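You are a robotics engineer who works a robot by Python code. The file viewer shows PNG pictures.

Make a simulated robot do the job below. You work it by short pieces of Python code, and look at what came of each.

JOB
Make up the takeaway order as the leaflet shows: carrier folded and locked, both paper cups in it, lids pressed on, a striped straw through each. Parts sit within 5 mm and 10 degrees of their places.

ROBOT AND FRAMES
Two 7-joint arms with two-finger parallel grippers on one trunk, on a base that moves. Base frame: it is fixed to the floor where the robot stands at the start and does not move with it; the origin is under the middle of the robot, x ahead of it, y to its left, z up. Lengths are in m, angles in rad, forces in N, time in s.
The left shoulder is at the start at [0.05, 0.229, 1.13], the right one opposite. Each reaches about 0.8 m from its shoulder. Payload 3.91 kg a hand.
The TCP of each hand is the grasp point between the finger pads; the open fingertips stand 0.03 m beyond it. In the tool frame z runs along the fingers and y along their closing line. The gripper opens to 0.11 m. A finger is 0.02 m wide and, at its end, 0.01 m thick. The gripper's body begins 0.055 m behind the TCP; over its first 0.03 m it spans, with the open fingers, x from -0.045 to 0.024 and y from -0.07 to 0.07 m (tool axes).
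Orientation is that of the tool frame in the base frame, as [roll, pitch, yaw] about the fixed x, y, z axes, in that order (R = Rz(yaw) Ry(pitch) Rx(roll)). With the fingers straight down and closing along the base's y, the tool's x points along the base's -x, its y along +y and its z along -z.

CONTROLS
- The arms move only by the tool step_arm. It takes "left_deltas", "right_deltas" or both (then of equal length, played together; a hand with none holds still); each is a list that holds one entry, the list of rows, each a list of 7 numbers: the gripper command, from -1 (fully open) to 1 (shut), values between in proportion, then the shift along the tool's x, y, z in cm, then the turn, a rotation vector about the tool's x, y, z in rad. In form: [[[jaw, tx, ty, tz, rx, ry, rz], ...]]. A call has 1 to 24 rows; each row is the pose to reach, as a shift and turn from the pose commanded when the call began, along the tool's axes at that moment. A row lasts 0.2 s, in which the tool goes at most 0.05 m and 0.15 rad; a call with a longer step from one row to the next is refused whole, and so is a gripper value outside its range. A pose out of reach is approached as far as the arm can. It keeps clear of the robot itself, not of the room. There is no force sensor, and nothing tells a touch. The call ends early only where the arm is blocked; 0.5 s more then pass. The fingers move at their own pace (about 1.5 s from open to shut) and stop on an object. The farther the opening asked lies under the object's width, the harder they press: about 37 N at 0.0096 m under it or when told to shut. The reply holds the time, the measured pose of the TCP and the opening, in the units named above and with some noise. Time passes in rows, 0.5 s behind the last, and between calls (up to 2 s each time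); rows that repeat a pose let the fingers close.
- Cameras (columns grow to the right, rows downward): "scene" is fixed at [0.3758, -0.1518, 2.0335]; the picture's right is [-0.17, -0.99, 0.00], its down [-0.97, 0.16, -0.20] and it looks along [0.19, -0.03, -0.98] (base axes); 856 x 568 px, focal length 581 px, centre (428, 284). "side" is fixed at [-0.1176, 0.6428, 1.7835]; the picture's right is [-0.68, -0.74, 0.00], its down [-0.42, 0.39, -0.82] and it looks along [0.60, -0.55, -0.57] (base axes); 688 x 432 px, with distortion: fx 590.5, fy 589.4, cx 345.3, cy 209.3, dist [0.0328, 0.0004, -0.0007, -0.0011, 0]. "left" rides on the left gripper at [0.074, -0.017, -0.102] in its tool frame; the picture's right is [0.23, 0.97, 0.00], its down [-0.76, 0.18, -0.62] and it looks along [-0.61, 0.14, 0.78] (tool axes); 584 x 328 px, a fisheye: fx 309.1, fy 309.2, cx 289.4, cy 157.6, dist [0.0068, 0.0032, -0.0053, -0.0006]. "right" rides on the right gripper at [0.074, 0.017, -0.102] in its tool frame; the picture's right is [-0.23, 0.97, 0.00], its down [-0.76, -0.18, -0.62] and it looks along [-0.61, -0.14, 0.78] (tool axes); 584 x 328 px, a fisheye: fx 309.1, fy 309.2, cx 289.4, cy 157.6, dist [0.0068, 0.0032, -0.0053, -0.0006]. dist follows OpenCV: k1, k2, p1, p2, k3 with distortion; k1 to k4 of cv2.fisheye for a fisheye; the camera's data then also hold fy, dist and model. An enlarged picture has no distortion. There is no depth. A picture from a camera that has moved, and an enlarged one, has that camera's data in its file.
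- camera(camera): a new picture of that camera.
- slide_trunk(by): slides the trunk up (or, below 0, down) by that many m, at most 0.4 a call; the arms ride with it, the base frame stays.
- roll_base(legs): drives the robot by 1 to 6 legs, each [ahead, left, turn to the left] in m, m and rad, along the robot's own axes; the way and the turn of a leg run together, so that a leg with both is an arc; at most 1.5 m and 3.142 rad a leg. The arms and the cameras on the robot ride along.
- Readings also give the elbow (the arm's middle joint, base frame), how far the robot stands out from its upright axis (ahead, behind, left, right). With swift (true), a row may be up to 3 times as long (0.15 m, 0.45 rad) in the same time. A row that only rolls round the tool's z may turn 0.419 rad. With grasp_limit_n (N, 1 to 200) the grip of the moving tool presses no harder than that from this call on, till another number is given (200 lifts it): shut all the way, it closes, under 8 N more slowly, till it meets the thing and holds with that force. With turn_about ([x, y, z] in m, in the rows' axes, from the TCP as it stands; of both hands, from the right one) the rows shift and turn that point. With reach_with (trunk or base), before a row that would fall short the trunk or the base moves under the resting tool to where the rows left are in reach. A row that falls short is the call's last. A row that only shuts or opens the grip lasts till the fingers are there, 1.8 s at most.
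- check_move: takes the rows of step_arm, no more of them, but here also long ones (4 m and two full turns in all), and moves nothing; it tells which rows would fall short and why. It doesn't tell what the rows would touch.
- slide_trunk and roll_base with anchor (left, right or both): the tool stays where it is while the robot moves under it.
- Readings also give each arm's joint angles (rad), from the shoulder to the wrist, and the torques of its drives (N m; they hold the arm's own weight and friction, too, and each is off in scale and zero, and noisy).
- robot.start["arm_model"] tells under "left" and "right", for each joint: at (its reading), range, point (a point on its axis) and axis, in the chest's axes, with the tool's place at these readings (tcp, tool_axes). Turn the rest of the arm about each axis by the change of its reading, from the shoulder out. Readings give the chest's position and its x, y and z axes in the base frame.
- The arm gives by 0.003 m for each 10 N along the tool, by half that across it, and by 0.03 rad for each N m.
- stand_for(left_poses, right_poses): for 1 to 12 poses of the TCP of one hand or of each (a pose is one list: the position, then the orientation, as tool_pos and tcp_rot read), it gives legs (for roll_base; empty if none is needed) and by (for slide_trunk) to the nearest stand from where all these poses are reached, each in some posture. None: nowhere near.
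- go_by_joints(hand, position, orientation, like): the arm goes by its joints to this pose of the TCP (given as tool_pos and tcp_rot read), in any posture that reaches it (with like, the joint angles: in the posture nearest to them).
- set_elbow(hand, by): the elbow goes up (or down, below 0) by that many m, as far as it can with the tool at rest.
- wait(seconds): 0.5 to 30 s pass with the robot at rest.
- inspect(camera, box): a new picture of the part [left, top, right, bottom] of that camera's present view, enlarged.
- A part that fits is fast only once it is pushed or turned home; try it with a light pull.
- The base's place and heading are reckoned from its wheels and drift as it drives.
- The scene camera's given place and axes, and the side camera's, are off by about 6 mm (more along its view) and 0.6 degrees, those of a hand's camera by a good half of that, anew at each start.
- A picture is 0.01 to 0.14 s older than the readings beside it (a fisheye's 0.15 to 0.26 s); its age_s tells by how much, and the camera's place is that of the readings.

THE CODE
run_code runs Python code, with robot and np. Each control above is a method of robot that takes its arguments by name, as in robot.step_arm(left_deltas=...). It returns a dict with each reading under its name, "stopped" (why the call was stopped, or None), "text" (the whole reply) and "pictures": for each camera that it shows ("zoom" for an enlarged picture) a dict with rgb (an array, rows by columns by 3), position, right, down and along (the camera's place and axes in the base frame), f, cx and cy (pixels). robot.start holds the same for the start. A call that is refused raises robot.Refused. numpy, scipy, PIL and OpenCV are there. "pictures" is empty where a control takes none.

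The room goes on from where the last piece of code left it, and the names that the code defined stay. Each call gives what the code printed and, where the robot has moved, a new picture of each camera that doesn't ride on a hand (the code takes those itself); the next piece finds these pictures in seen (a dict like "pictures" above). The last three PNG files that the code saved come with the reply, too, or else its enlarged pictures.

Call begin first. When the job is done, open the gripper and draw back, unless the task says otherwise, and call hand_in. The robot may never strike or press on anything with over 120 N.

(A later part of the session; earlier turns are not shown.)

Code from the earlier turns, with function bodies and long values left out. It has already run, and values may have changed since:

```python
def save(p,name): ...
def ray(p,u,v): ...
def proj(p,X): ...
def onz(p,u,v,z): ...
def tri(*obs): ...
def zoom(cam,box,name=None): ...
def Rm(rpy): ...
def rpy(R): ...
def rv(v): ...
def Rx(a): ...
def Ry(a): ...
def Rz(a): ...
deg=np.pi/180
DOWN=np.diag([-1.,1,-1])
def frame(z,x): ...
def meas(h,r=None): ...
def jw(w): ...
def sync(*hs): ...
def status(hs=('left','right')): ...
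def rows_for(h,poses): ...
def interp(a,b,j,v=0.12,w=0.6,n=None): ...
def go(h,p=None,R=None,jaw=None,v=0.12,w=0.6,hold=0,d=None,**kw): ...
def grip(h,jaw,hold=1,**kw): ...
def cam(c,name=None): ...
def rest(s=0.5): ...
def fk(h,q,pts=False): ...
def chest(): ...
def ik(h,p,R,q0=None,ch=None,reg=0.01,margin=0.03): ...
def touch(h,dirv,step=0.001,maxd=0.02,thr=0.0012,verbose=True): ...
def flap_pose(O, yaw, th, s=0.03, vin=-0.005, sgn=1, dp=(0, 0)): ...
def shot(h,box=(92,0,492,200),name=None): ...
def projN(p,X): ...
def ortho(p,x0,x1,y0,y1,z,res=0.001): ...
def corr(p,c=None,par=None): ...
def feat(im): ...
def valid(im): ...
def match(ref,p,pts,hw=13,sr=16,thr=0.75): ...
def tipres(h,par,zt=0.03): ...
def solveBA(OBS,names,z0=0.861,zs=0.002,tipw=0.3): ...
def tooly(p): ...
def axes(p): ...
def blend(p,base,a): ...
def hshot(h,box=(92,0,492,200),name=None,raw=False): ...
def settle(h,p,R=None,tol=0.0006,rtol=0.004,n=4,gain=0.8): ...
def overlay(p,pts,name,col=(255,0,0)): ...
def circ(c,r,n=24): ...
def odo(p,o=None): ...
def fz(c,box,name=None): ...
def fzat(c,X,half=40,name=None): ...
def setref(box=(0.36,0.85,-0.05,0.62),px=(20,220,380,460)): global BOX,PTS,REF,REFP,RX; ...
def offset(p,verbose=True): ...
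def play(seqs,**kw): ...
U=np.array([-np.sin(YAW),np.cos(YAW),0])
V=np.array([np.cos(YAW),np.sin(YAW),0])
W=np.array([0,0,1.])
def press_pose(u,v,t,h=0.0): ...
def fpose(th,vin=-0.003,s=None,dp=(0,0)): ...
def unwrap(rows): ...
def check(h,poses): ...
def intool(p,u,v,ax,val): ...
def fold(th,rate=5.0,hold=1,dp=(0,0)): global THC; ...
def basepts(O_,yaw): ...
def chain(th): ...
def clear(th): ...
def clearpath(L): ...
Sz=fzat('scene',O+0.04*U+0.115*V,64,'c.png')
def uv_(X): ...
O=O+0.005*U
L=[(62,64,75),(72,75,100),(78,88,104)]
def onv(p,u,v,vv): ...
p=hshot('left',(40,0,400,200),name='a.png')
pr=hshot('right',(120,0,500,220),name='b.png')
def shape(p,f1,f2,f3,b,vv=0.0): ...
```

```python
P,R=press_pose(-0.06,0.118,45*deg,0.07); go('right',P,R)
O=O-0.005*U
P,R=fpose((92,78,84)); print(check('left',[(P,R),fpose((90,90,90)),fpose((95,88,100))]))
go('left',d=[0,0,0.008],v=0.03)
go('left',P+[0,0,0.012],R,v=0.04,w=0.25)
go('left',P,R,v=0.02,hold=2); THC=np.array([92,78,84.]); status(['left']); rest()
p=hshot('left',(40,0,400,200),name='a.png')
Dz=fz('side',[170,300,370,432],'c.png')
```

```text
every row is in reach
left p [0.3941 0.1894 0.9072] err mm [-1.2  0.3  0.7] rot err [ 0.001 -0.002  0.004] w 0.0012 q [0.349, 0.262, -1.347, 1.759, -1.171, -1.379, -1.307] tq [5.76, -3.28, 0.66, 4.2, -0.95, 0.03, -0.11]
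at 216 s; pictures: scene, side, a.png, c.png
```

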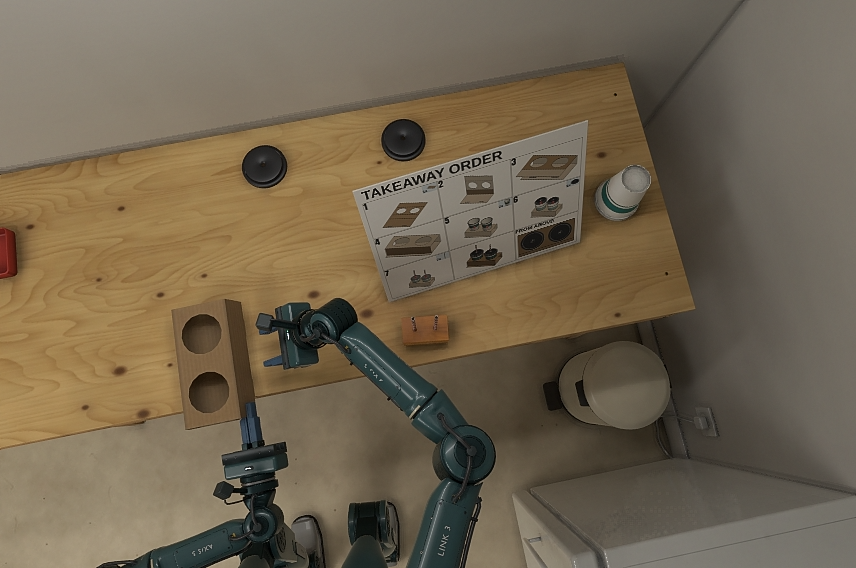

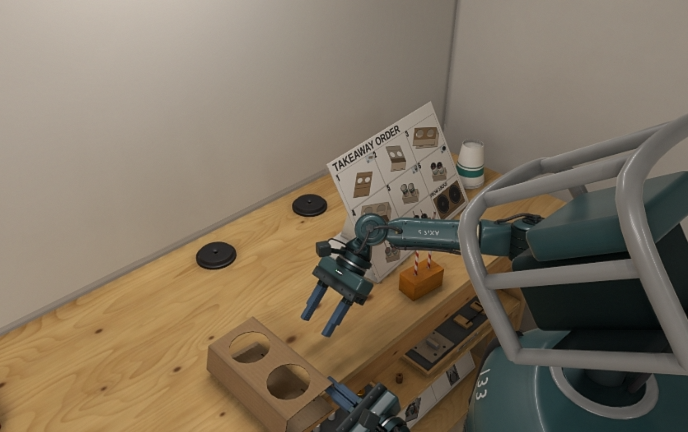

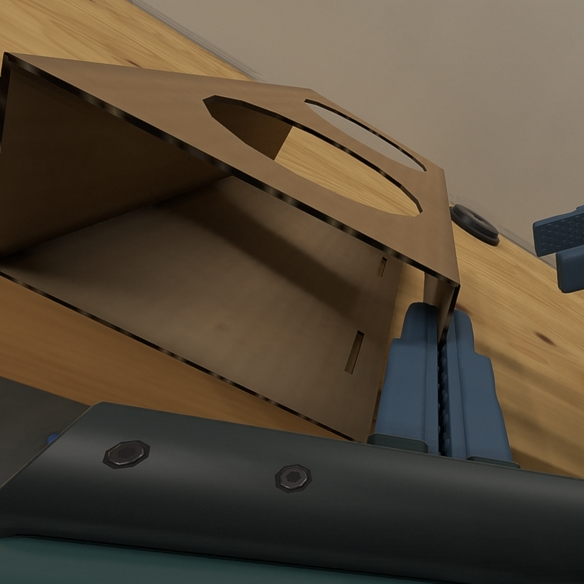

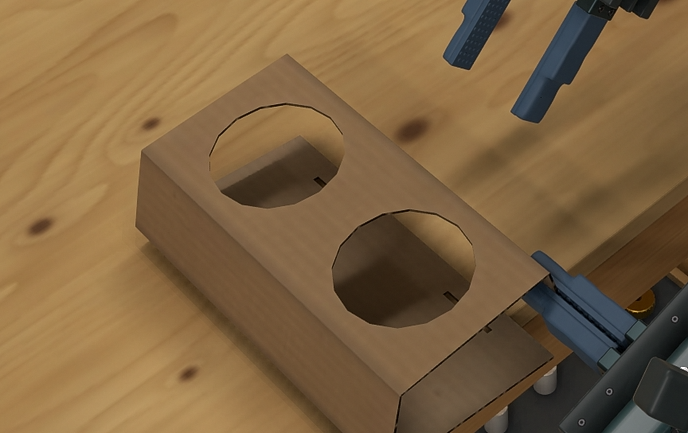

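```python
shape(p,(-14,267),(5,55),(458,285),(358,441))
RV_=frame(-W,U)
def vpose(u,h,v=0.115): return O+u*U+v*V+(0.002+0.03+h)*W,RV_
print(check('right',[vpose(0.0,0.13),vpose(0.068,0.11),vpose(0.068,0.0)]))
go('right',*vpose(0.0,0.13),jaw=jw(0.09)); go('right',*vpose(0.068,0.11),hold=1); status(['right']); rest()
pr=hshot('right',name='b.png')
```

```text
f1 [131.2  16.4] f2 [120.4  70.7] f3 [17.3 74.8] len 55.3 103.2 base tilt 6.4 th 94.8 76.5 76.3
lip [11.9  3. ]
every row is in reach
right p [0.5117 0.2501 1.0015] err mm [ 0.7 -3.  -0.5] rot err [ 0.001 -0.002 -0.002] w 0.0901 q [1.573, -0.131, -1.639, 0.836, -1.522, 1.52, -0.635] tq [16.03, 0.76, 5.12, -0.09, -0.01, -0.07, 0.01]
at 219 s; pictures: scene, side, b.png
```

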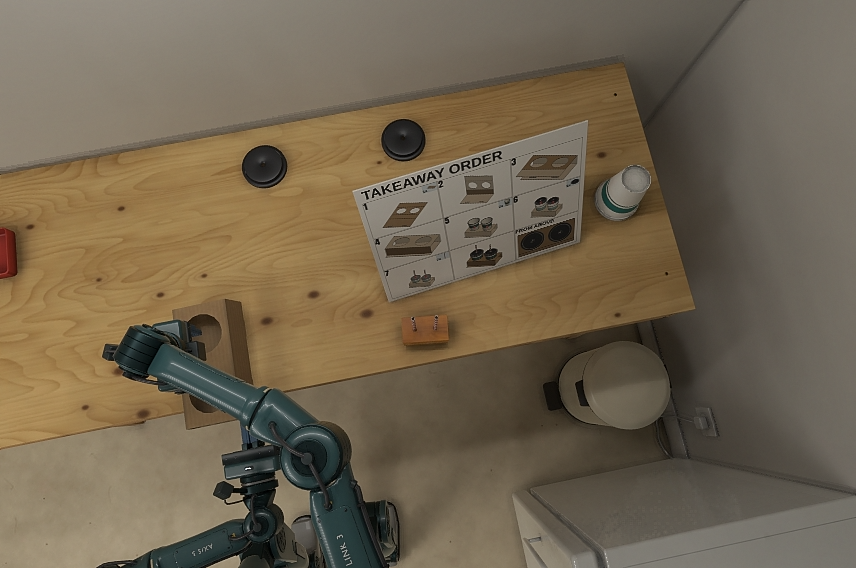

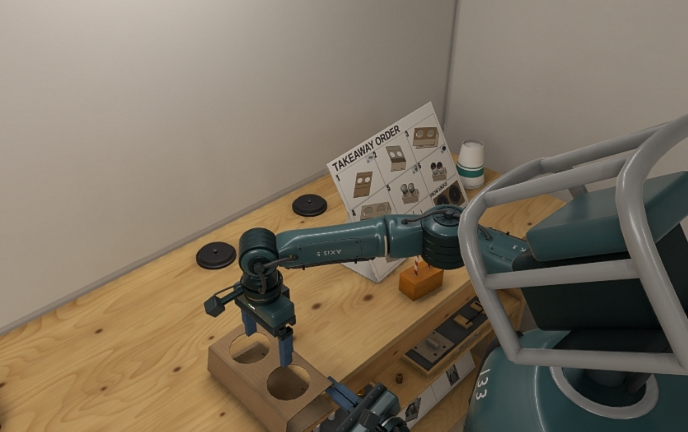

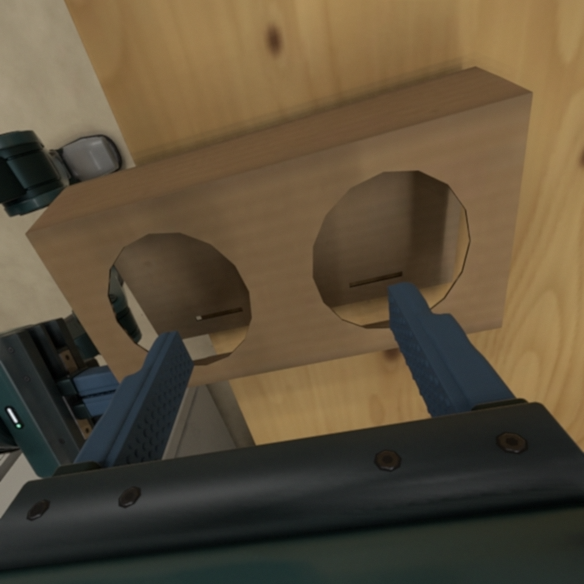

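```python
go('right',*vpose(0.076,0.03),v=0.06,hold=1); status(['right'])
go('right',*vpose(0.076,0.003),v=0.02,hold=1); status(['right'])
print(touch('right',[0,0,-1],step=0.0015,maxd=0.012,thr=0.0035)); status()
p=hshot('left',(10,0,390,200),name='a.png'); pr=hshot('right',name='b.png')
```

```text
right p [0.5114 0.2592 0.9196] err mm [ 0.8 -1.9 -2.4] rot err [ 0.001 -0.002 -0.002] w 0.0901 q [1.431, -0.202, -1.703, 0.707, -1.58, 1.398, -0.682] tq [15.2, -0.96, 4.19, -0.14, -0.07, -0.07, 0.05]
right p [0.5099 0.2589 0.895 ] err mm [-0.7 -2.2  0. ] rot err [ 0.001 -0.002 -0.002] w 0.0901 q [1.386, -0.216, -1.723, 0.668, -1.595, 1.36, -0.7] tq [14.92, -1.19, 3.63, -0.27, 0.01, -0.14, 0.02]
[0.5109 0.2601 0.8921] -1.4 [14.77, -1.45, 3.84, -0.07, -0.01, -0.15, 0.01]
[0.5112 0.2593 0.8922] 0.2 [13.97, -1.61, 3.3, -0.14, -0.01, -0.23, 0.04]
[0.5112 0.2594 0.8922] 1.7 [13.83, -0.83, 3.52, -0.74, -0.14, -0.55, -0.04]
[0.5112 0.2594 0.8921] 3.1 [11.51, -0.7, 2.27, 0.34, 0.12, -0.27, -0.02]
[0.5112 0.2594 0.892 ] 4.5 [9.46, -1.44, 2.11, -0.35, 0.05, -0.63, -0.03]
True
left p [0.3941 0.1894 0.9077] err mm [-1.2  0.3  1.2] rot err [ 0.002 -0.002  0.005] w 0.0012 q [0.351, 0.26, -1.346, 1.758, -1.171, -1.379, -1.306] tq [5.96, -3.38, 0.09, 4.66, -0.97, 0.28, -0.05]
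right p [0.5112 0.2594 0.892 ] err mm [ 0.6 -1.7  4.5] rot err [ 0.001 -0.002 -0.002] w 0.09 q [1.379, -0.229, -1.724, 0.646, -1.597, 1.356, -0.712] tq [9.46, -1.44, 2.11, -0.35, 0.05, -0.63, -0.03]
at 225 s; pictures: scene, side, a.png, b.png
```

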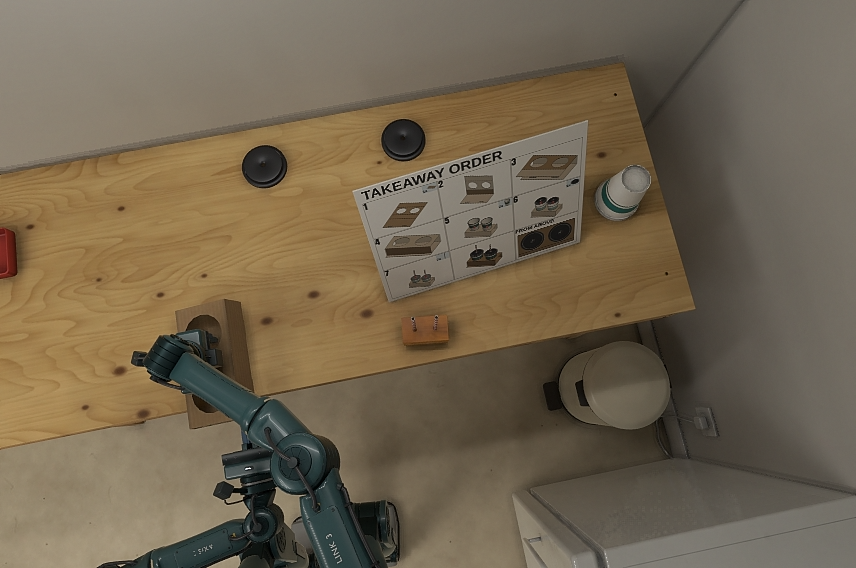

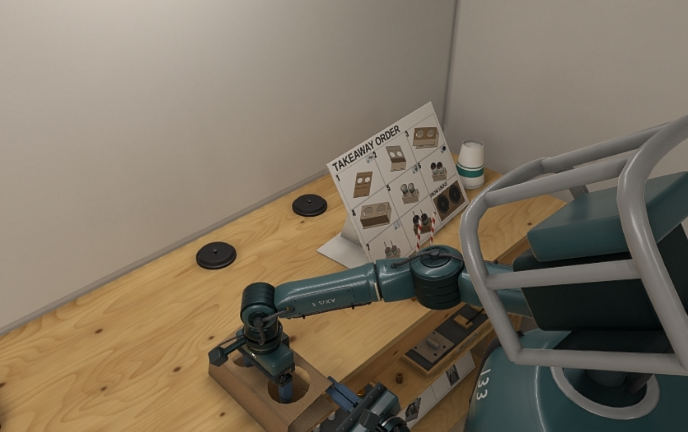

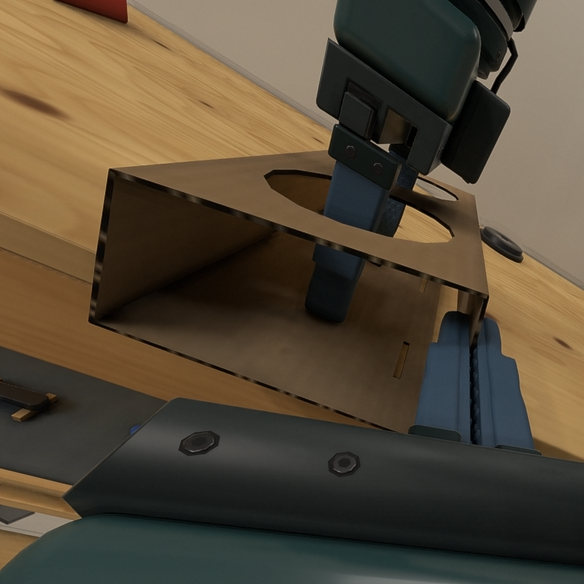

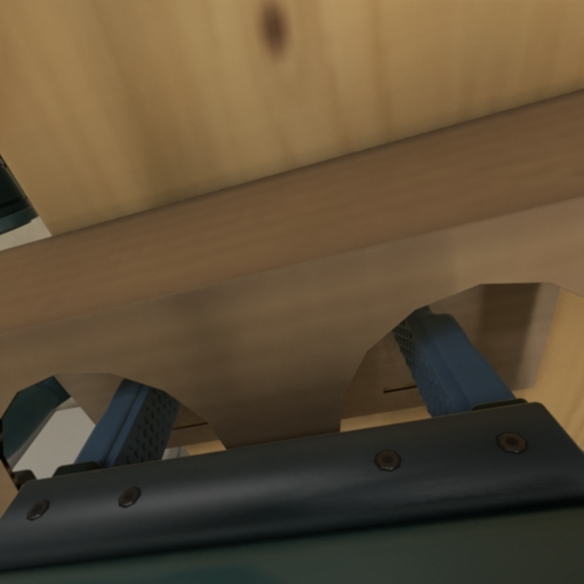

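```python
shape(p,(92,320),(110,171),(487,296),(400,430))
for q_ in [(394,376),(401,378),(403,341),(409,343)]: print('left',uv_(onz(p,*q_,0.8612)).round(1))
p2=hshot('left',(200,20,340,160),name='a.png')
```

```text
f1 [129.3   2.4] f2 [119.   55.7] f3 [17.4 75. ] len 54.3 103.4 base tilt -1.3 th 102.2 68.3 84.9
lip [9.4 5. ]
left [ 27.8  38.9 861.2]
left [ 23.9  39.7 861.2]
left [ 28.9  75.5 861.2]
left [ 25.   76.4 861.2]
at 225 s; pictures: a.png
```

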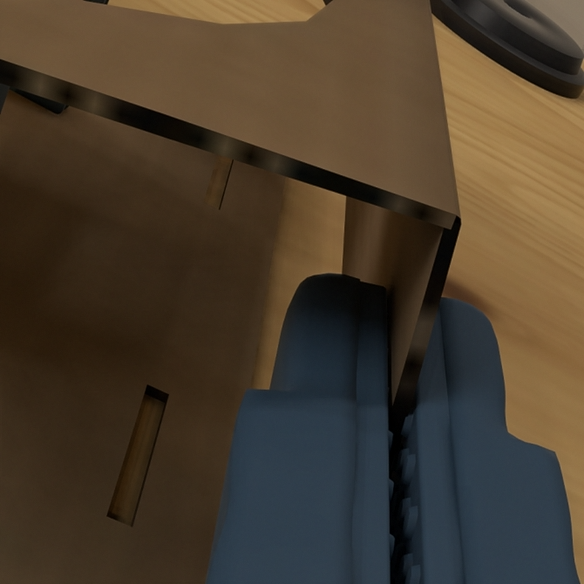

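```python
for q_ in [(107,517),(132,526),(147,385),(169,394),(220,209)]: print('left',uv_(onz(p2,*q_,0.8605)).round(1))
print('f3 tool',intool(p2,456,220,2,0.003)*1000, intool(p2,456,220,1,0.0)*1000)
O=O+0.0095*U
THC=np.array([90,86.5,93.5]); P,R=fpose(THC); print(chain(THC))
go('left',P,R,v=0.015,w=0.12,hold=2); print(settle('left',P,R)); status(); rest()
p2=hshot('left',(200,20,340,160),name='a.png')
Sz=fzat('scene',O+0.02*U+0.115*V,64,'b.png'); pr=hshot('right',(200,60,480,200),name='c.png')
```

```text
left [ 28.1  38.7 860.5]
left [ 24.3  39.1 860.5]
left [ 28.4  77.1 860.5]
left [ 24.4  77.4 860.5]
left [ 24.7 161.  860.5]
f3 tool [29.1598 -0.7952  3.    ] [27.309   0.      7.9432]
[[0.12   0.    ]
 [0.12   0.057 ]
 [0.0172 0.0633]
 [0.0172 0.0059]]
[0.8955 0.1616 1.788 ]
left p [0.3937 0.2072 0.892 ] err mm [-3.9 -0.5 -0.2] rot err [-0.002 -0.    -0.004] w 0.0012 q [0.361, 0.318, -1.375, 1.756, -1.162, -1.379, -1.518] tq [7.33, -1.14, 2.77, 3.62, -0.95, 0.03, -0.05]
right p [0.5116 0.2596 0.892 ] err mm [ 1.  -1.5  4.5] rot err [ 0.002 -0.003 -0.002] w 0.09 q [1.377, -0.23, -1.723, 0.639, -1.595, 1.354, -0.716] tq [9.69, -1.24, 2.22, -0.01, 0.24, 0.03, -0.03]
at 232 s; pictures: scene, side, a.png, b.png, c.png
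```

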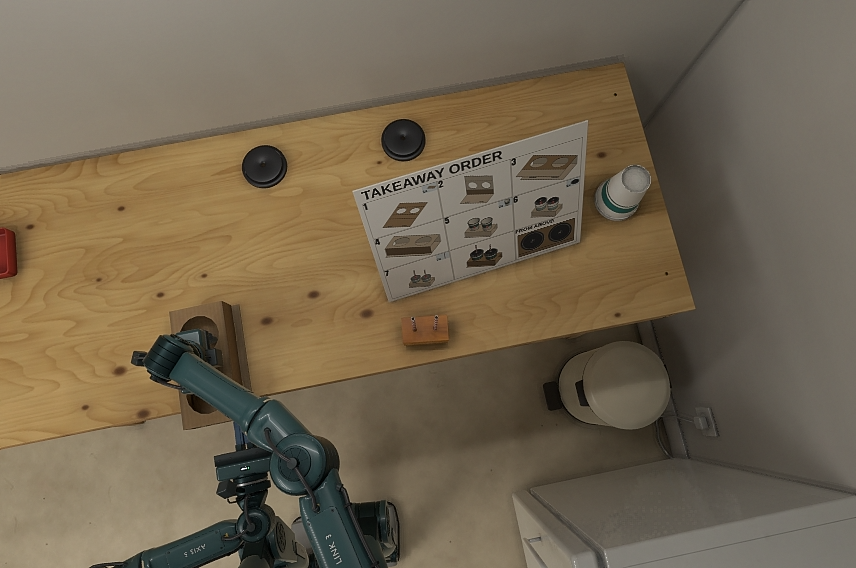

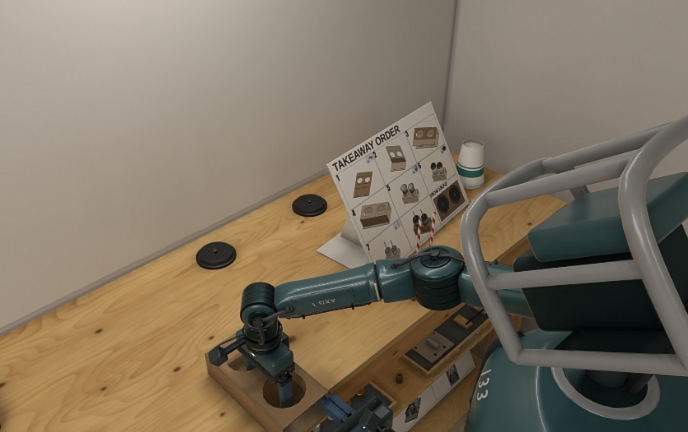

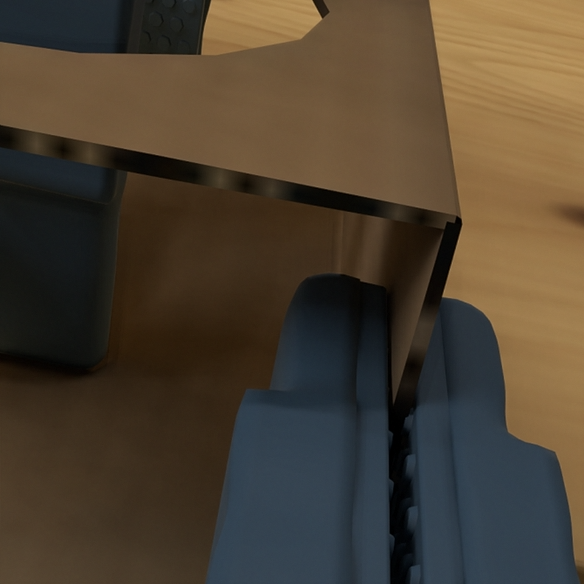

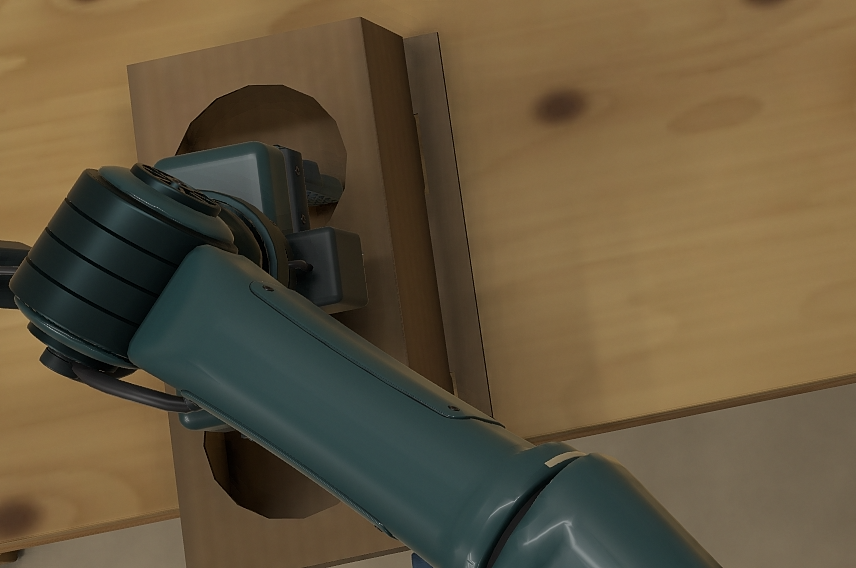

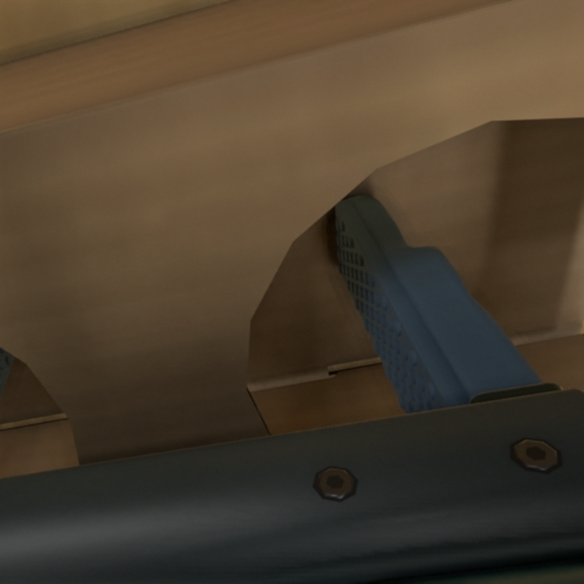

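```python
P,R=fpose(THC); go('left',P+[-0.0005,0,0],R,hold=2); status(['left']); rest()
pa=hshot('right',(330,135,410,205)); pb=hshot('right',(175,155,255,225))
save({'rgb':np.hstack([np.clip(pb['rgb']*1.8,0,255),np.clip(pa['rgb']*1.8,0,255)])},'a.png')
Sz=fzat('scene',O+0.02*U+0.18*V,25,'b.png')
```

```text
left p [0.3945 0.208  0.8949] err mm [0.4 0.6 1.1] rot err [ 0.001 -0.002  0.003] w 0.0012 q [0.361, 0.319, -1.374, 1.763, -1.162, -1.381, -1.525] tq [4.58, -1.92, -0.08, 4.81, -1.09, -0.12, -0.08]
at 233 s; pictures: scene, side, a.png, b.png
```

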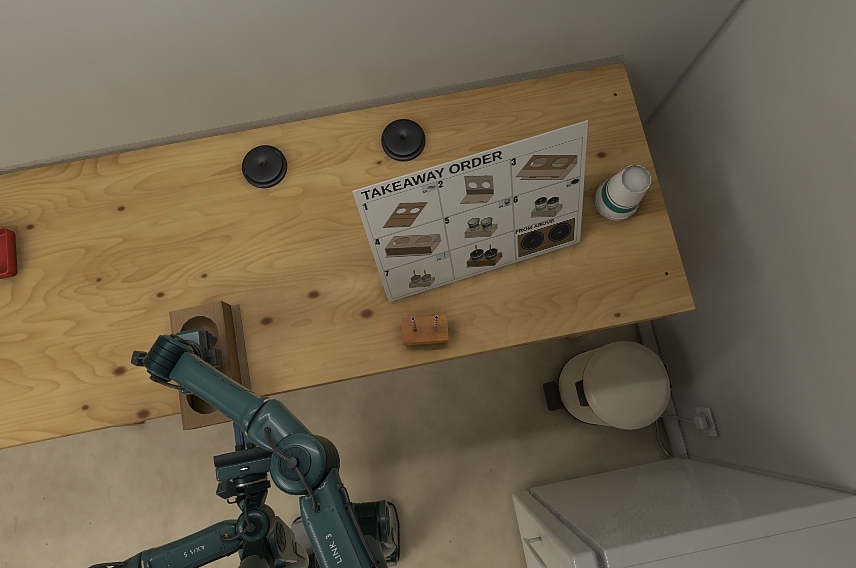

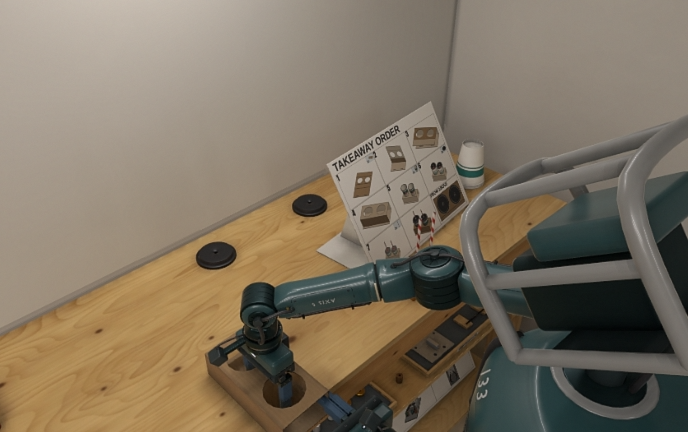

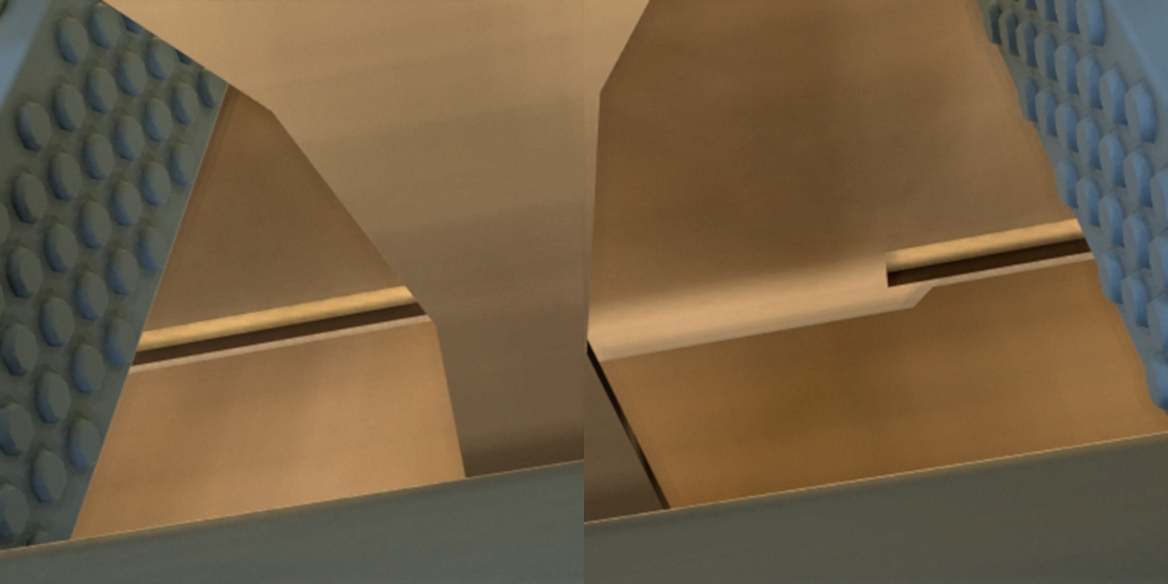

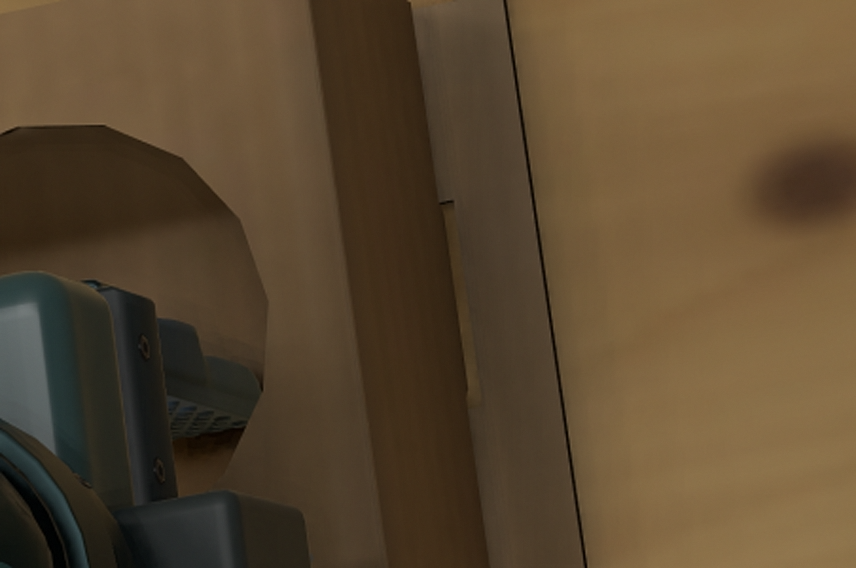

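```python
def tabs():
    pa=hshot('right',(330,135,410,205)); pb=hshot('right',(175,155,255,225))
    return np.hstack([np.clip(pb['rgb']*1.8,0,255),np.clip(pa['rgb']*1.8,0,255)])
ims=[]
for dz in (0.003,0.0025,0.002):
    go('left',d=[0,0,-dz],v=0.008,hold=2); status(['left']); ims.append(tabs()[150:450])
save({'rgb':np.vstack(ims)},'a.png')
Sz=fzat('scene',O+0.02*U+0.18*V,25,'b.png')
```

```text
left p [0.3939 0.2084 0.8901] err mm [-0.2  1.  -0.7] rot err [0.    0.001 0.001] w 0.0012 q [0.358, 0.321, -1.375, 1.752, -1.166, -1.377, -1.513] tq [4.76, -2.07, -0.12, 4.5, -1.0, -0.1, -0.06]
left p [0.3938 0.208  0.8886] err mm [-0.3  0.6  0.3] rot err [0.    0.001 0.002] w 0.0012 q [0.358, 0.316, -1.375, 1.745, -1.169, -1.377, -1.51] tq [4.31, -3.14, -0.8, 4.5, -0.77, 0.14, -0.13]
left p [0.3938 0.2079 0.8886] err mm [-0.3  0.5  2.3] rot err [-0.002  0.001  0.004] w 0.0012 q [0.356, 0.316, -1.375, 1.744, -1.169, -1.377, -1.51] tq [2.8, -2.43, -1.6, 3.13, -0.04, 0.36, -0.07]
at 236 s; pictures: scene, side, a.png, b.png
```

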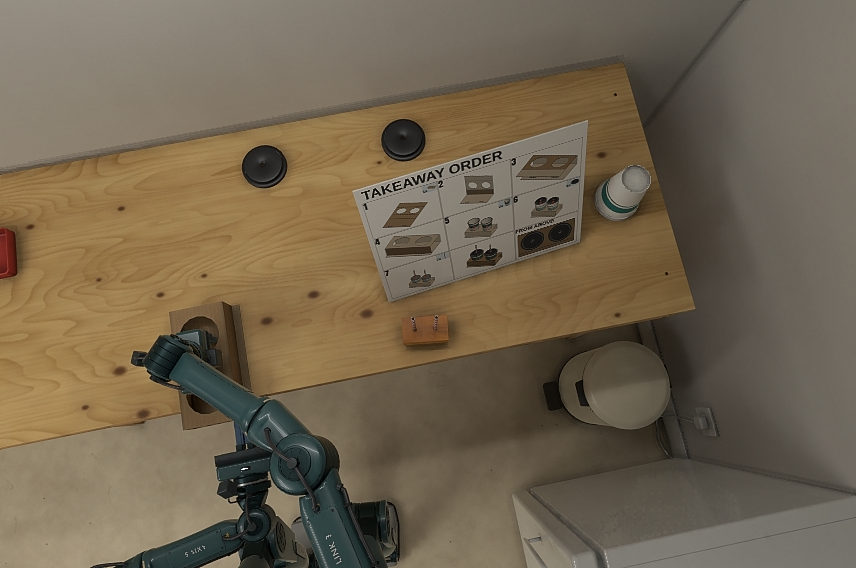

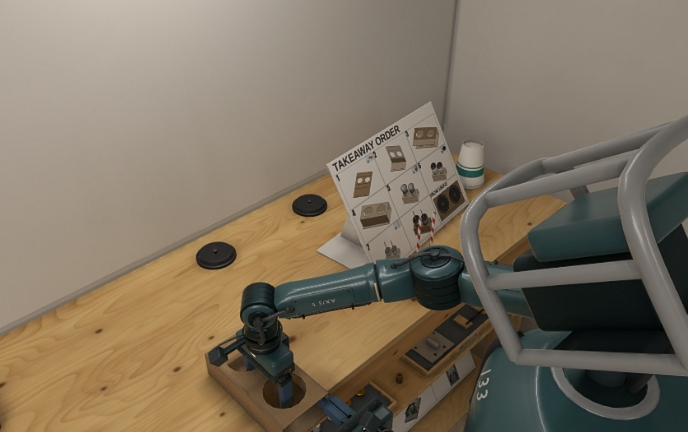

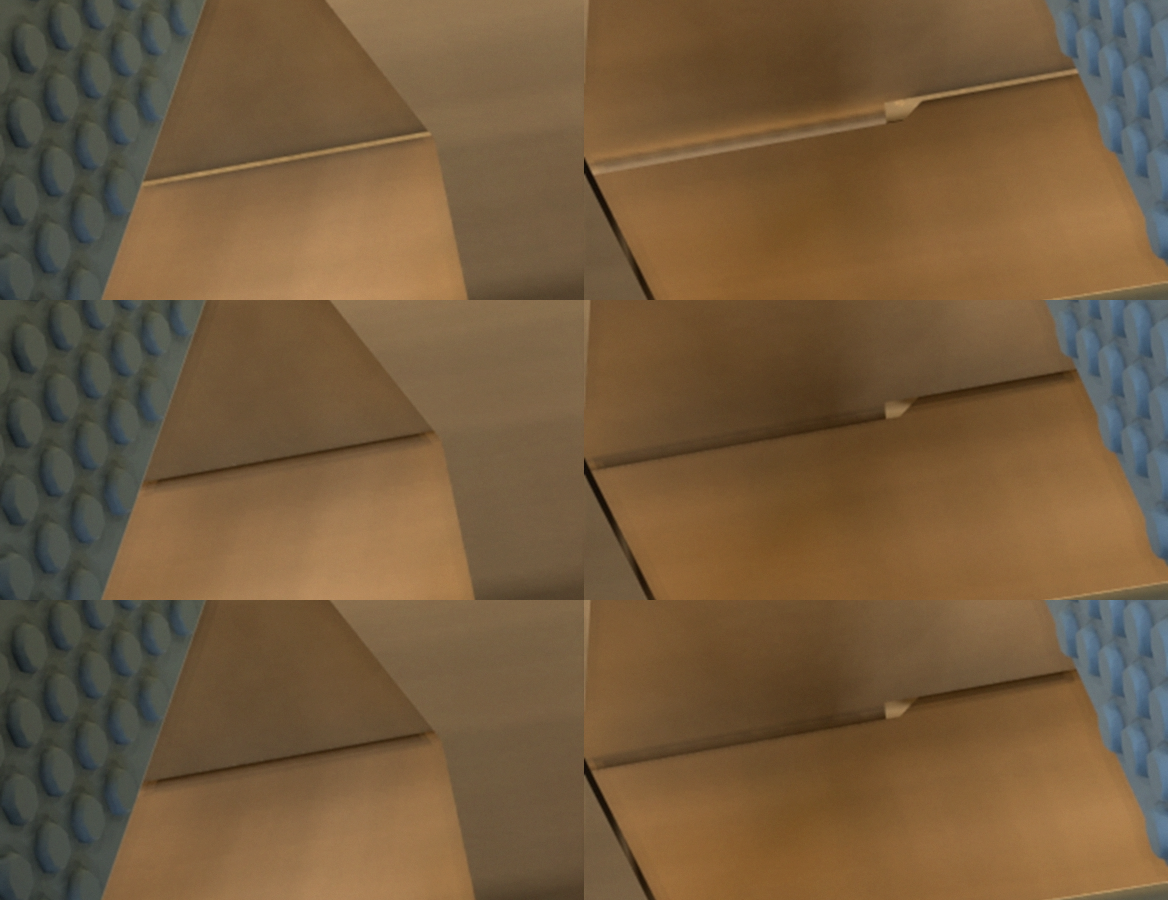

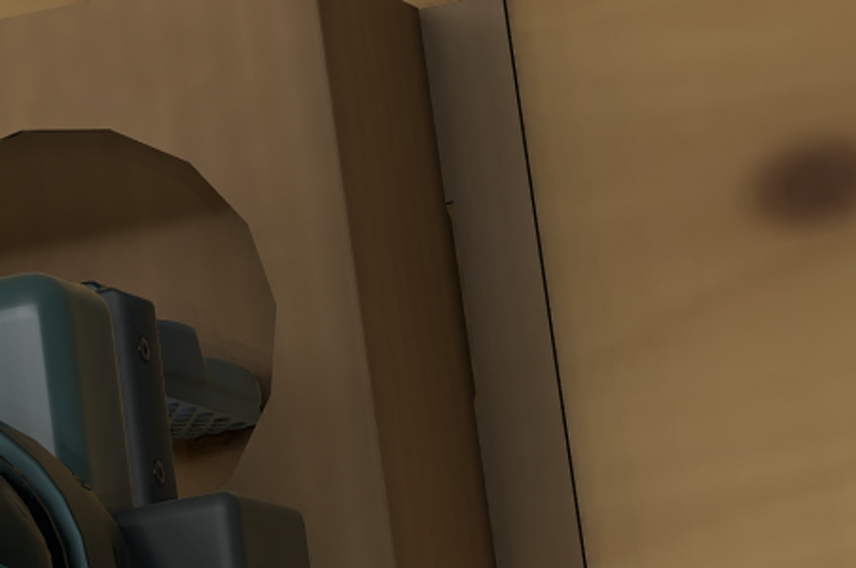

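```python
ims=[]
go('left',d=[0,0,-0.002],v=0.008,hold=4); status(['left']); ims.append(tabs()[150:450])
go('left',d=[0,0,0.004],v=0.008,hold=2); status(['left']); ims.append(tabs()[150:450])
go('left',d=[0,0,0.0015],v=0.008,hold=2); status(['left']); ims.append(tabs()[150:450])
save({'rgb':np.vstack(ims)},'a.png')
```

```text
left p [0.3937 0.2075 0.8884] err mm [-0.4  0.1  4.1] rot err [-0.001 -0.001  0.006] w 0.0012 q [0.356, 0.312, -1.374, 1.74, -1.173, -1.381, -1.508] tq [2.08, -2.61, -2.23, 1.66, 0.79, 0.93, -0.05]
left p [0.3938 0.2075 0.8886] err mm [-0.3  0.1  0.3] rot err [-0.001  0.     0.005] w 0.0012 q [0.356, 0.312, -1.374, 1.744, -1.171, -1.379, -1.511] tq [4.8, -3.04, -0.45, 4.04, -0.7, 0.44, -0.03]
left p [0.3937 0.2075 0.8886] err mm [-0.4  0.1 -1.2] rot err [-0.001 -0.     0.005] w 0.0012 q [0.356, 0.314, -1.374, 1.744, -1.171, -1.379, -1.511] tq [5.63, -3.32, -0.15, 4.84, -1.08, 0.4, -0.07]
at 239 s; pictures: scene, side, a.png
```

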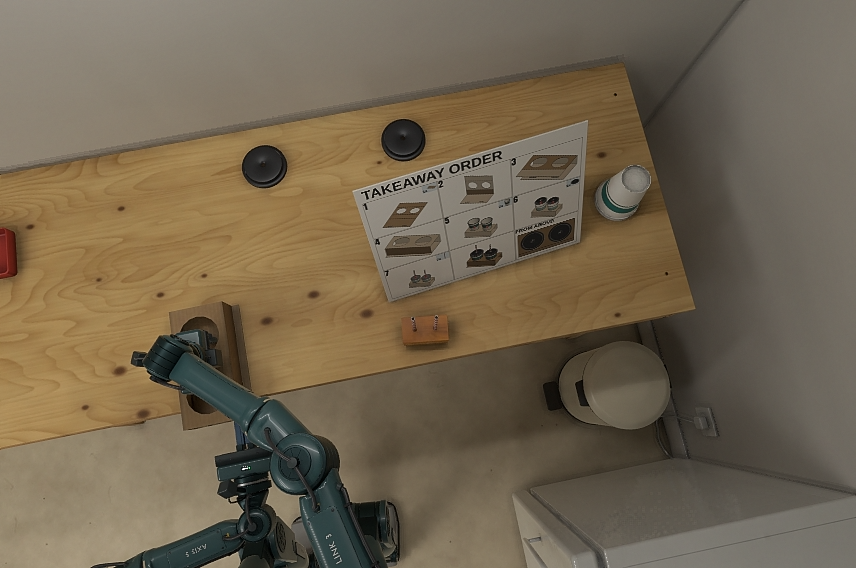

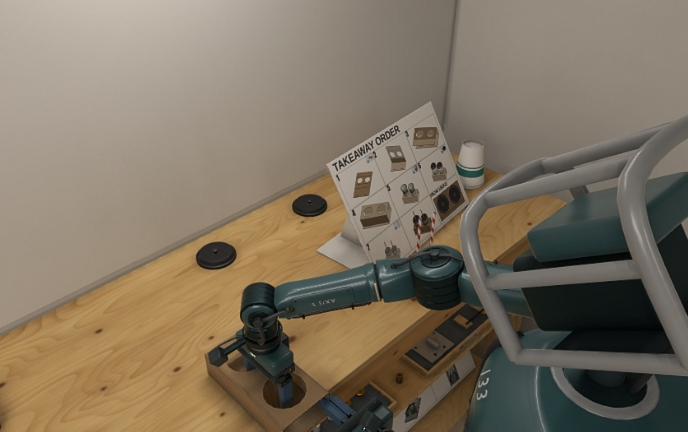

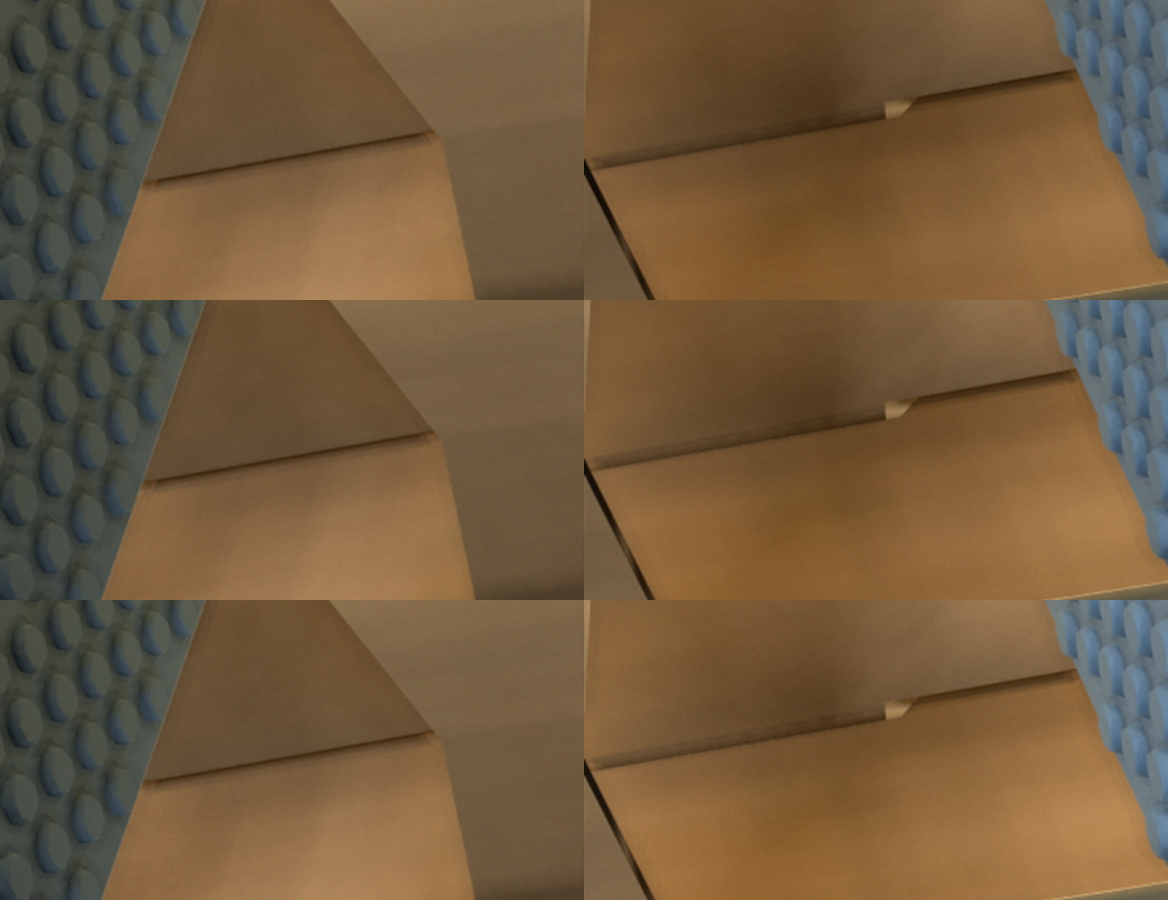

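```python
go('left',d=[0,0,-0.002],v=0.008,hold=1)
grip('left',jw(0.02),hold=3); rest(1.0)
ims=[tabs()[150:450]]
go('left',d=-0.06*V,v=0.05,hold=1); rest(1.0); ims.append(tabs()[150:450])
save({'rgb':np.vstack(ims)},'a.png')
p=hshot('left',(60,0,420,200),name='b.png')
```

```text
at 245 s; pictures: scene, side, a.png, b.png
```

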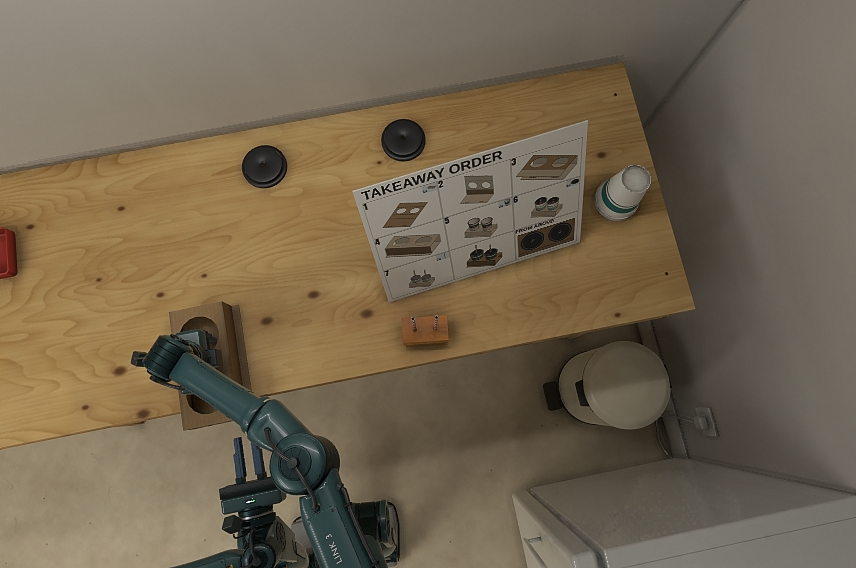

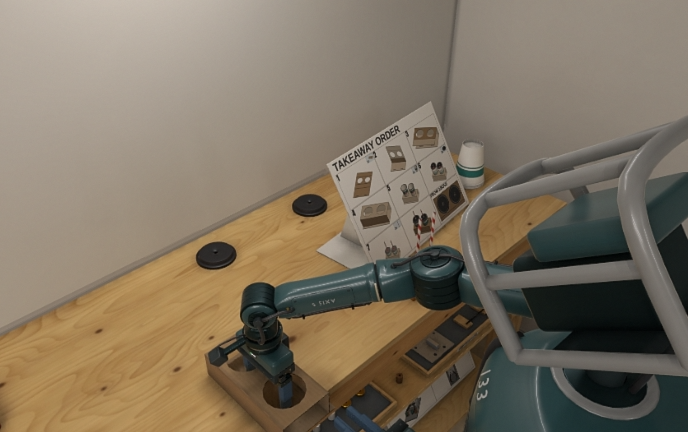

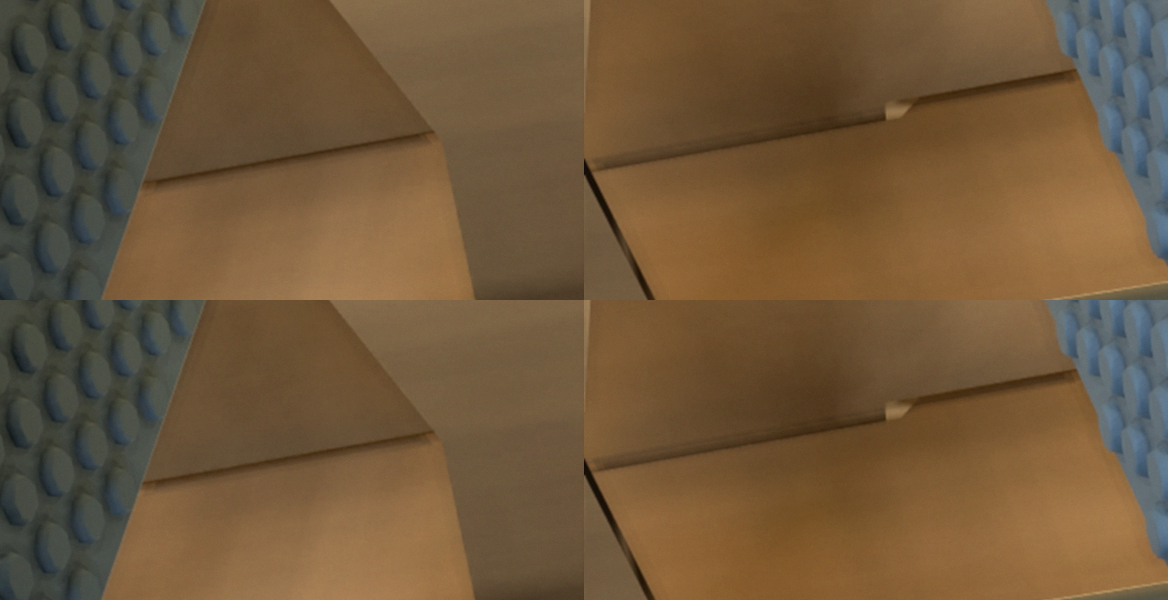

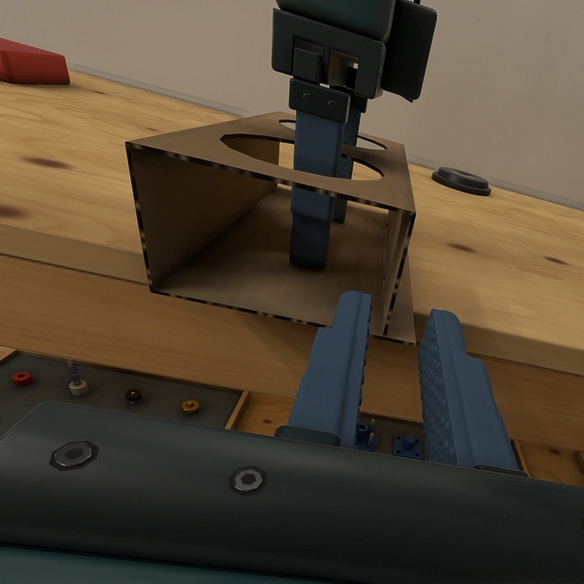

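```python
shape(p,(151,290),(128,144),(414,211),(414,341),vv=0.002); print(onv(p,386,334,0.002))
go('left',d=[0,0.22,0.0],v=0.12)
go('right',d=[0,0,0.008],v=0.02); go('right',*vpose(0.0685,0.03,v=0.117),jaw=jw(0.055),v=0.04,hold=2); status(['right'])
print(grip('right',1.0,hold=4,grasp_limit_n=12))
go('right',d=[0,0,0.02],v=0.03,hold=1); status(['right']); rest()
p=hshot('left',(200,0,584,200),name='b.png'); Dz=fz('side',[170,280,370,432],'c.png')
```

```text
f1 [121.5   0.9] f2 [121.   56.3] f3 [17.8 58.6] len 55.4 103.3 base tilt -1.0 th 91.5 88.2 91.3
lip [1.5 3. ]
[16.5213  3.5341]
right p [0.5144 0.2629 0.9206] err mm [ 1.8 -0.3 -1.4] rot err [ 0.001 -0.002 -0.002] w 0.0551 q [1.431, -0.222, -1.702, 0.675, -1.578, 1.4, -0.695] tq [15.85, -0.39, 4.08, -0.4, 0.03, 0.03, -0.03]
0.0375
right p [0.5124 0.2606 0.9408] err mm [-0.2 -2.6 -1.2] rot err [ 0.001 -0.002 -0.002] w 0.0375 q [1.468, -0.199, -1.686, 0.723, -1.564, 1.431, -0.675] tq [16.1, 0.18, 4.16, 0.04, 0.0, -0.02, -0.04]
at 254 s; pictures: scene, side, b.png, c.png
```

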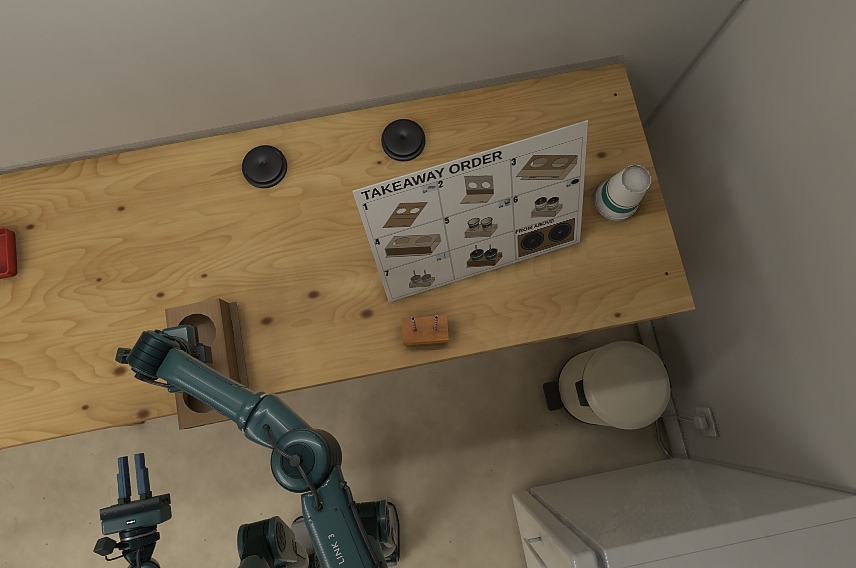

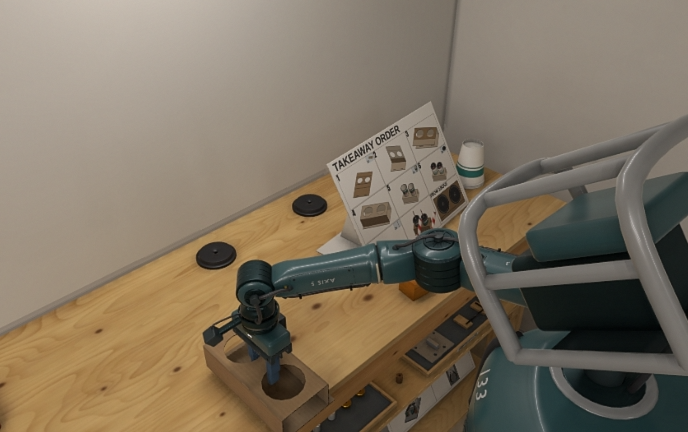

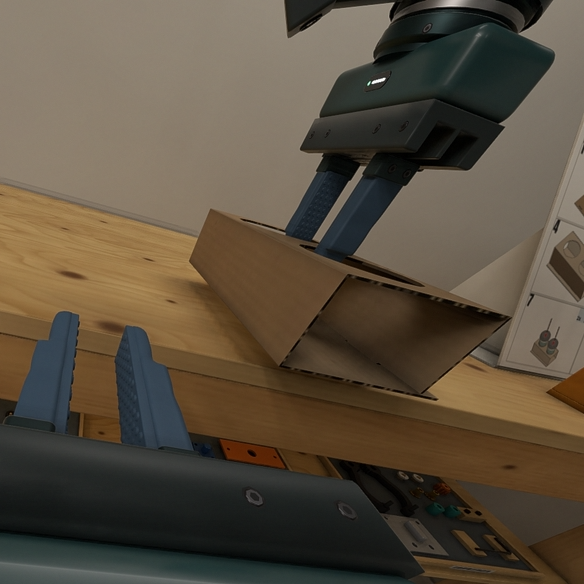

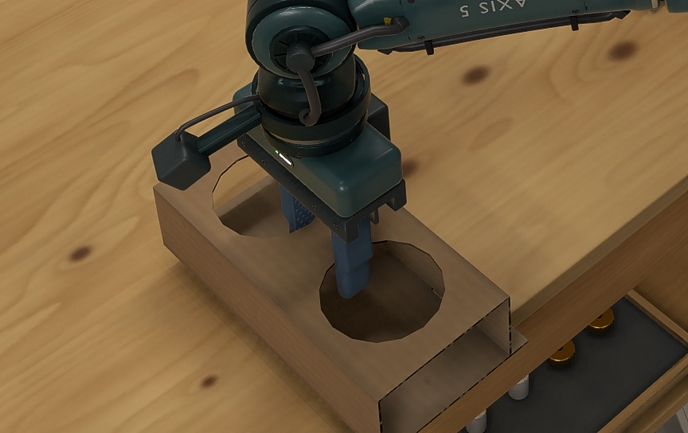

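```python
R180=Rz(-178*deg)@DOWN
print(check('right',[([0.535,0.17,0.943],Rz(-130*deg)@DOWN),([0.535,0.15,0.943],R180)]))
go('right',[0.535,0.17,0.943],Rz(-130*deg)@DOWN,v=0.08,w=0.4); go('right',[0.535,0.15,0.943],R180,w=0.4)
go('right',[0.535,0.15,0.9215],v=0.025,hold=2); status(['right'])
grip('right',jw(0.055),hold=2); go('right',d=[0,0,0.1],v=0.06)
go('right',[0.42,0.0,1.08],Rz(-120*deg)@DOWN); status(['right'])
Sz=fzat('scene',[0.535,0.15,0.9],50,'b.png')
```

```text
every row is in reach
right p [0.5342 0.1472 0.9205] err mm [-0.8 -2.8 -1. ] rot err [ 0.002 -0.002 -0.004] w 0.0375 q [1.482, 0.122, -1.747, 0.984, -1.543, 1.363, 0.841] tq [16.74, 0.5, 5.41, -0.18, 0.07, 0.04, -0.05]
right p [ 0.4217 -0.0001  1.079 ] err mm [ 1.7 -0.1 -1. ] rot err [-0.    -0.001 -0.002] w 0.0547 q [1.747, 0.773, -1.583, 1.812, -1.424, 1.651, 0.002] tq [12.65, 0.6, 7.06, -1.0, -0.09, -0.07, 0.0]
at 267 s; pictures: scene, side, b.png
```

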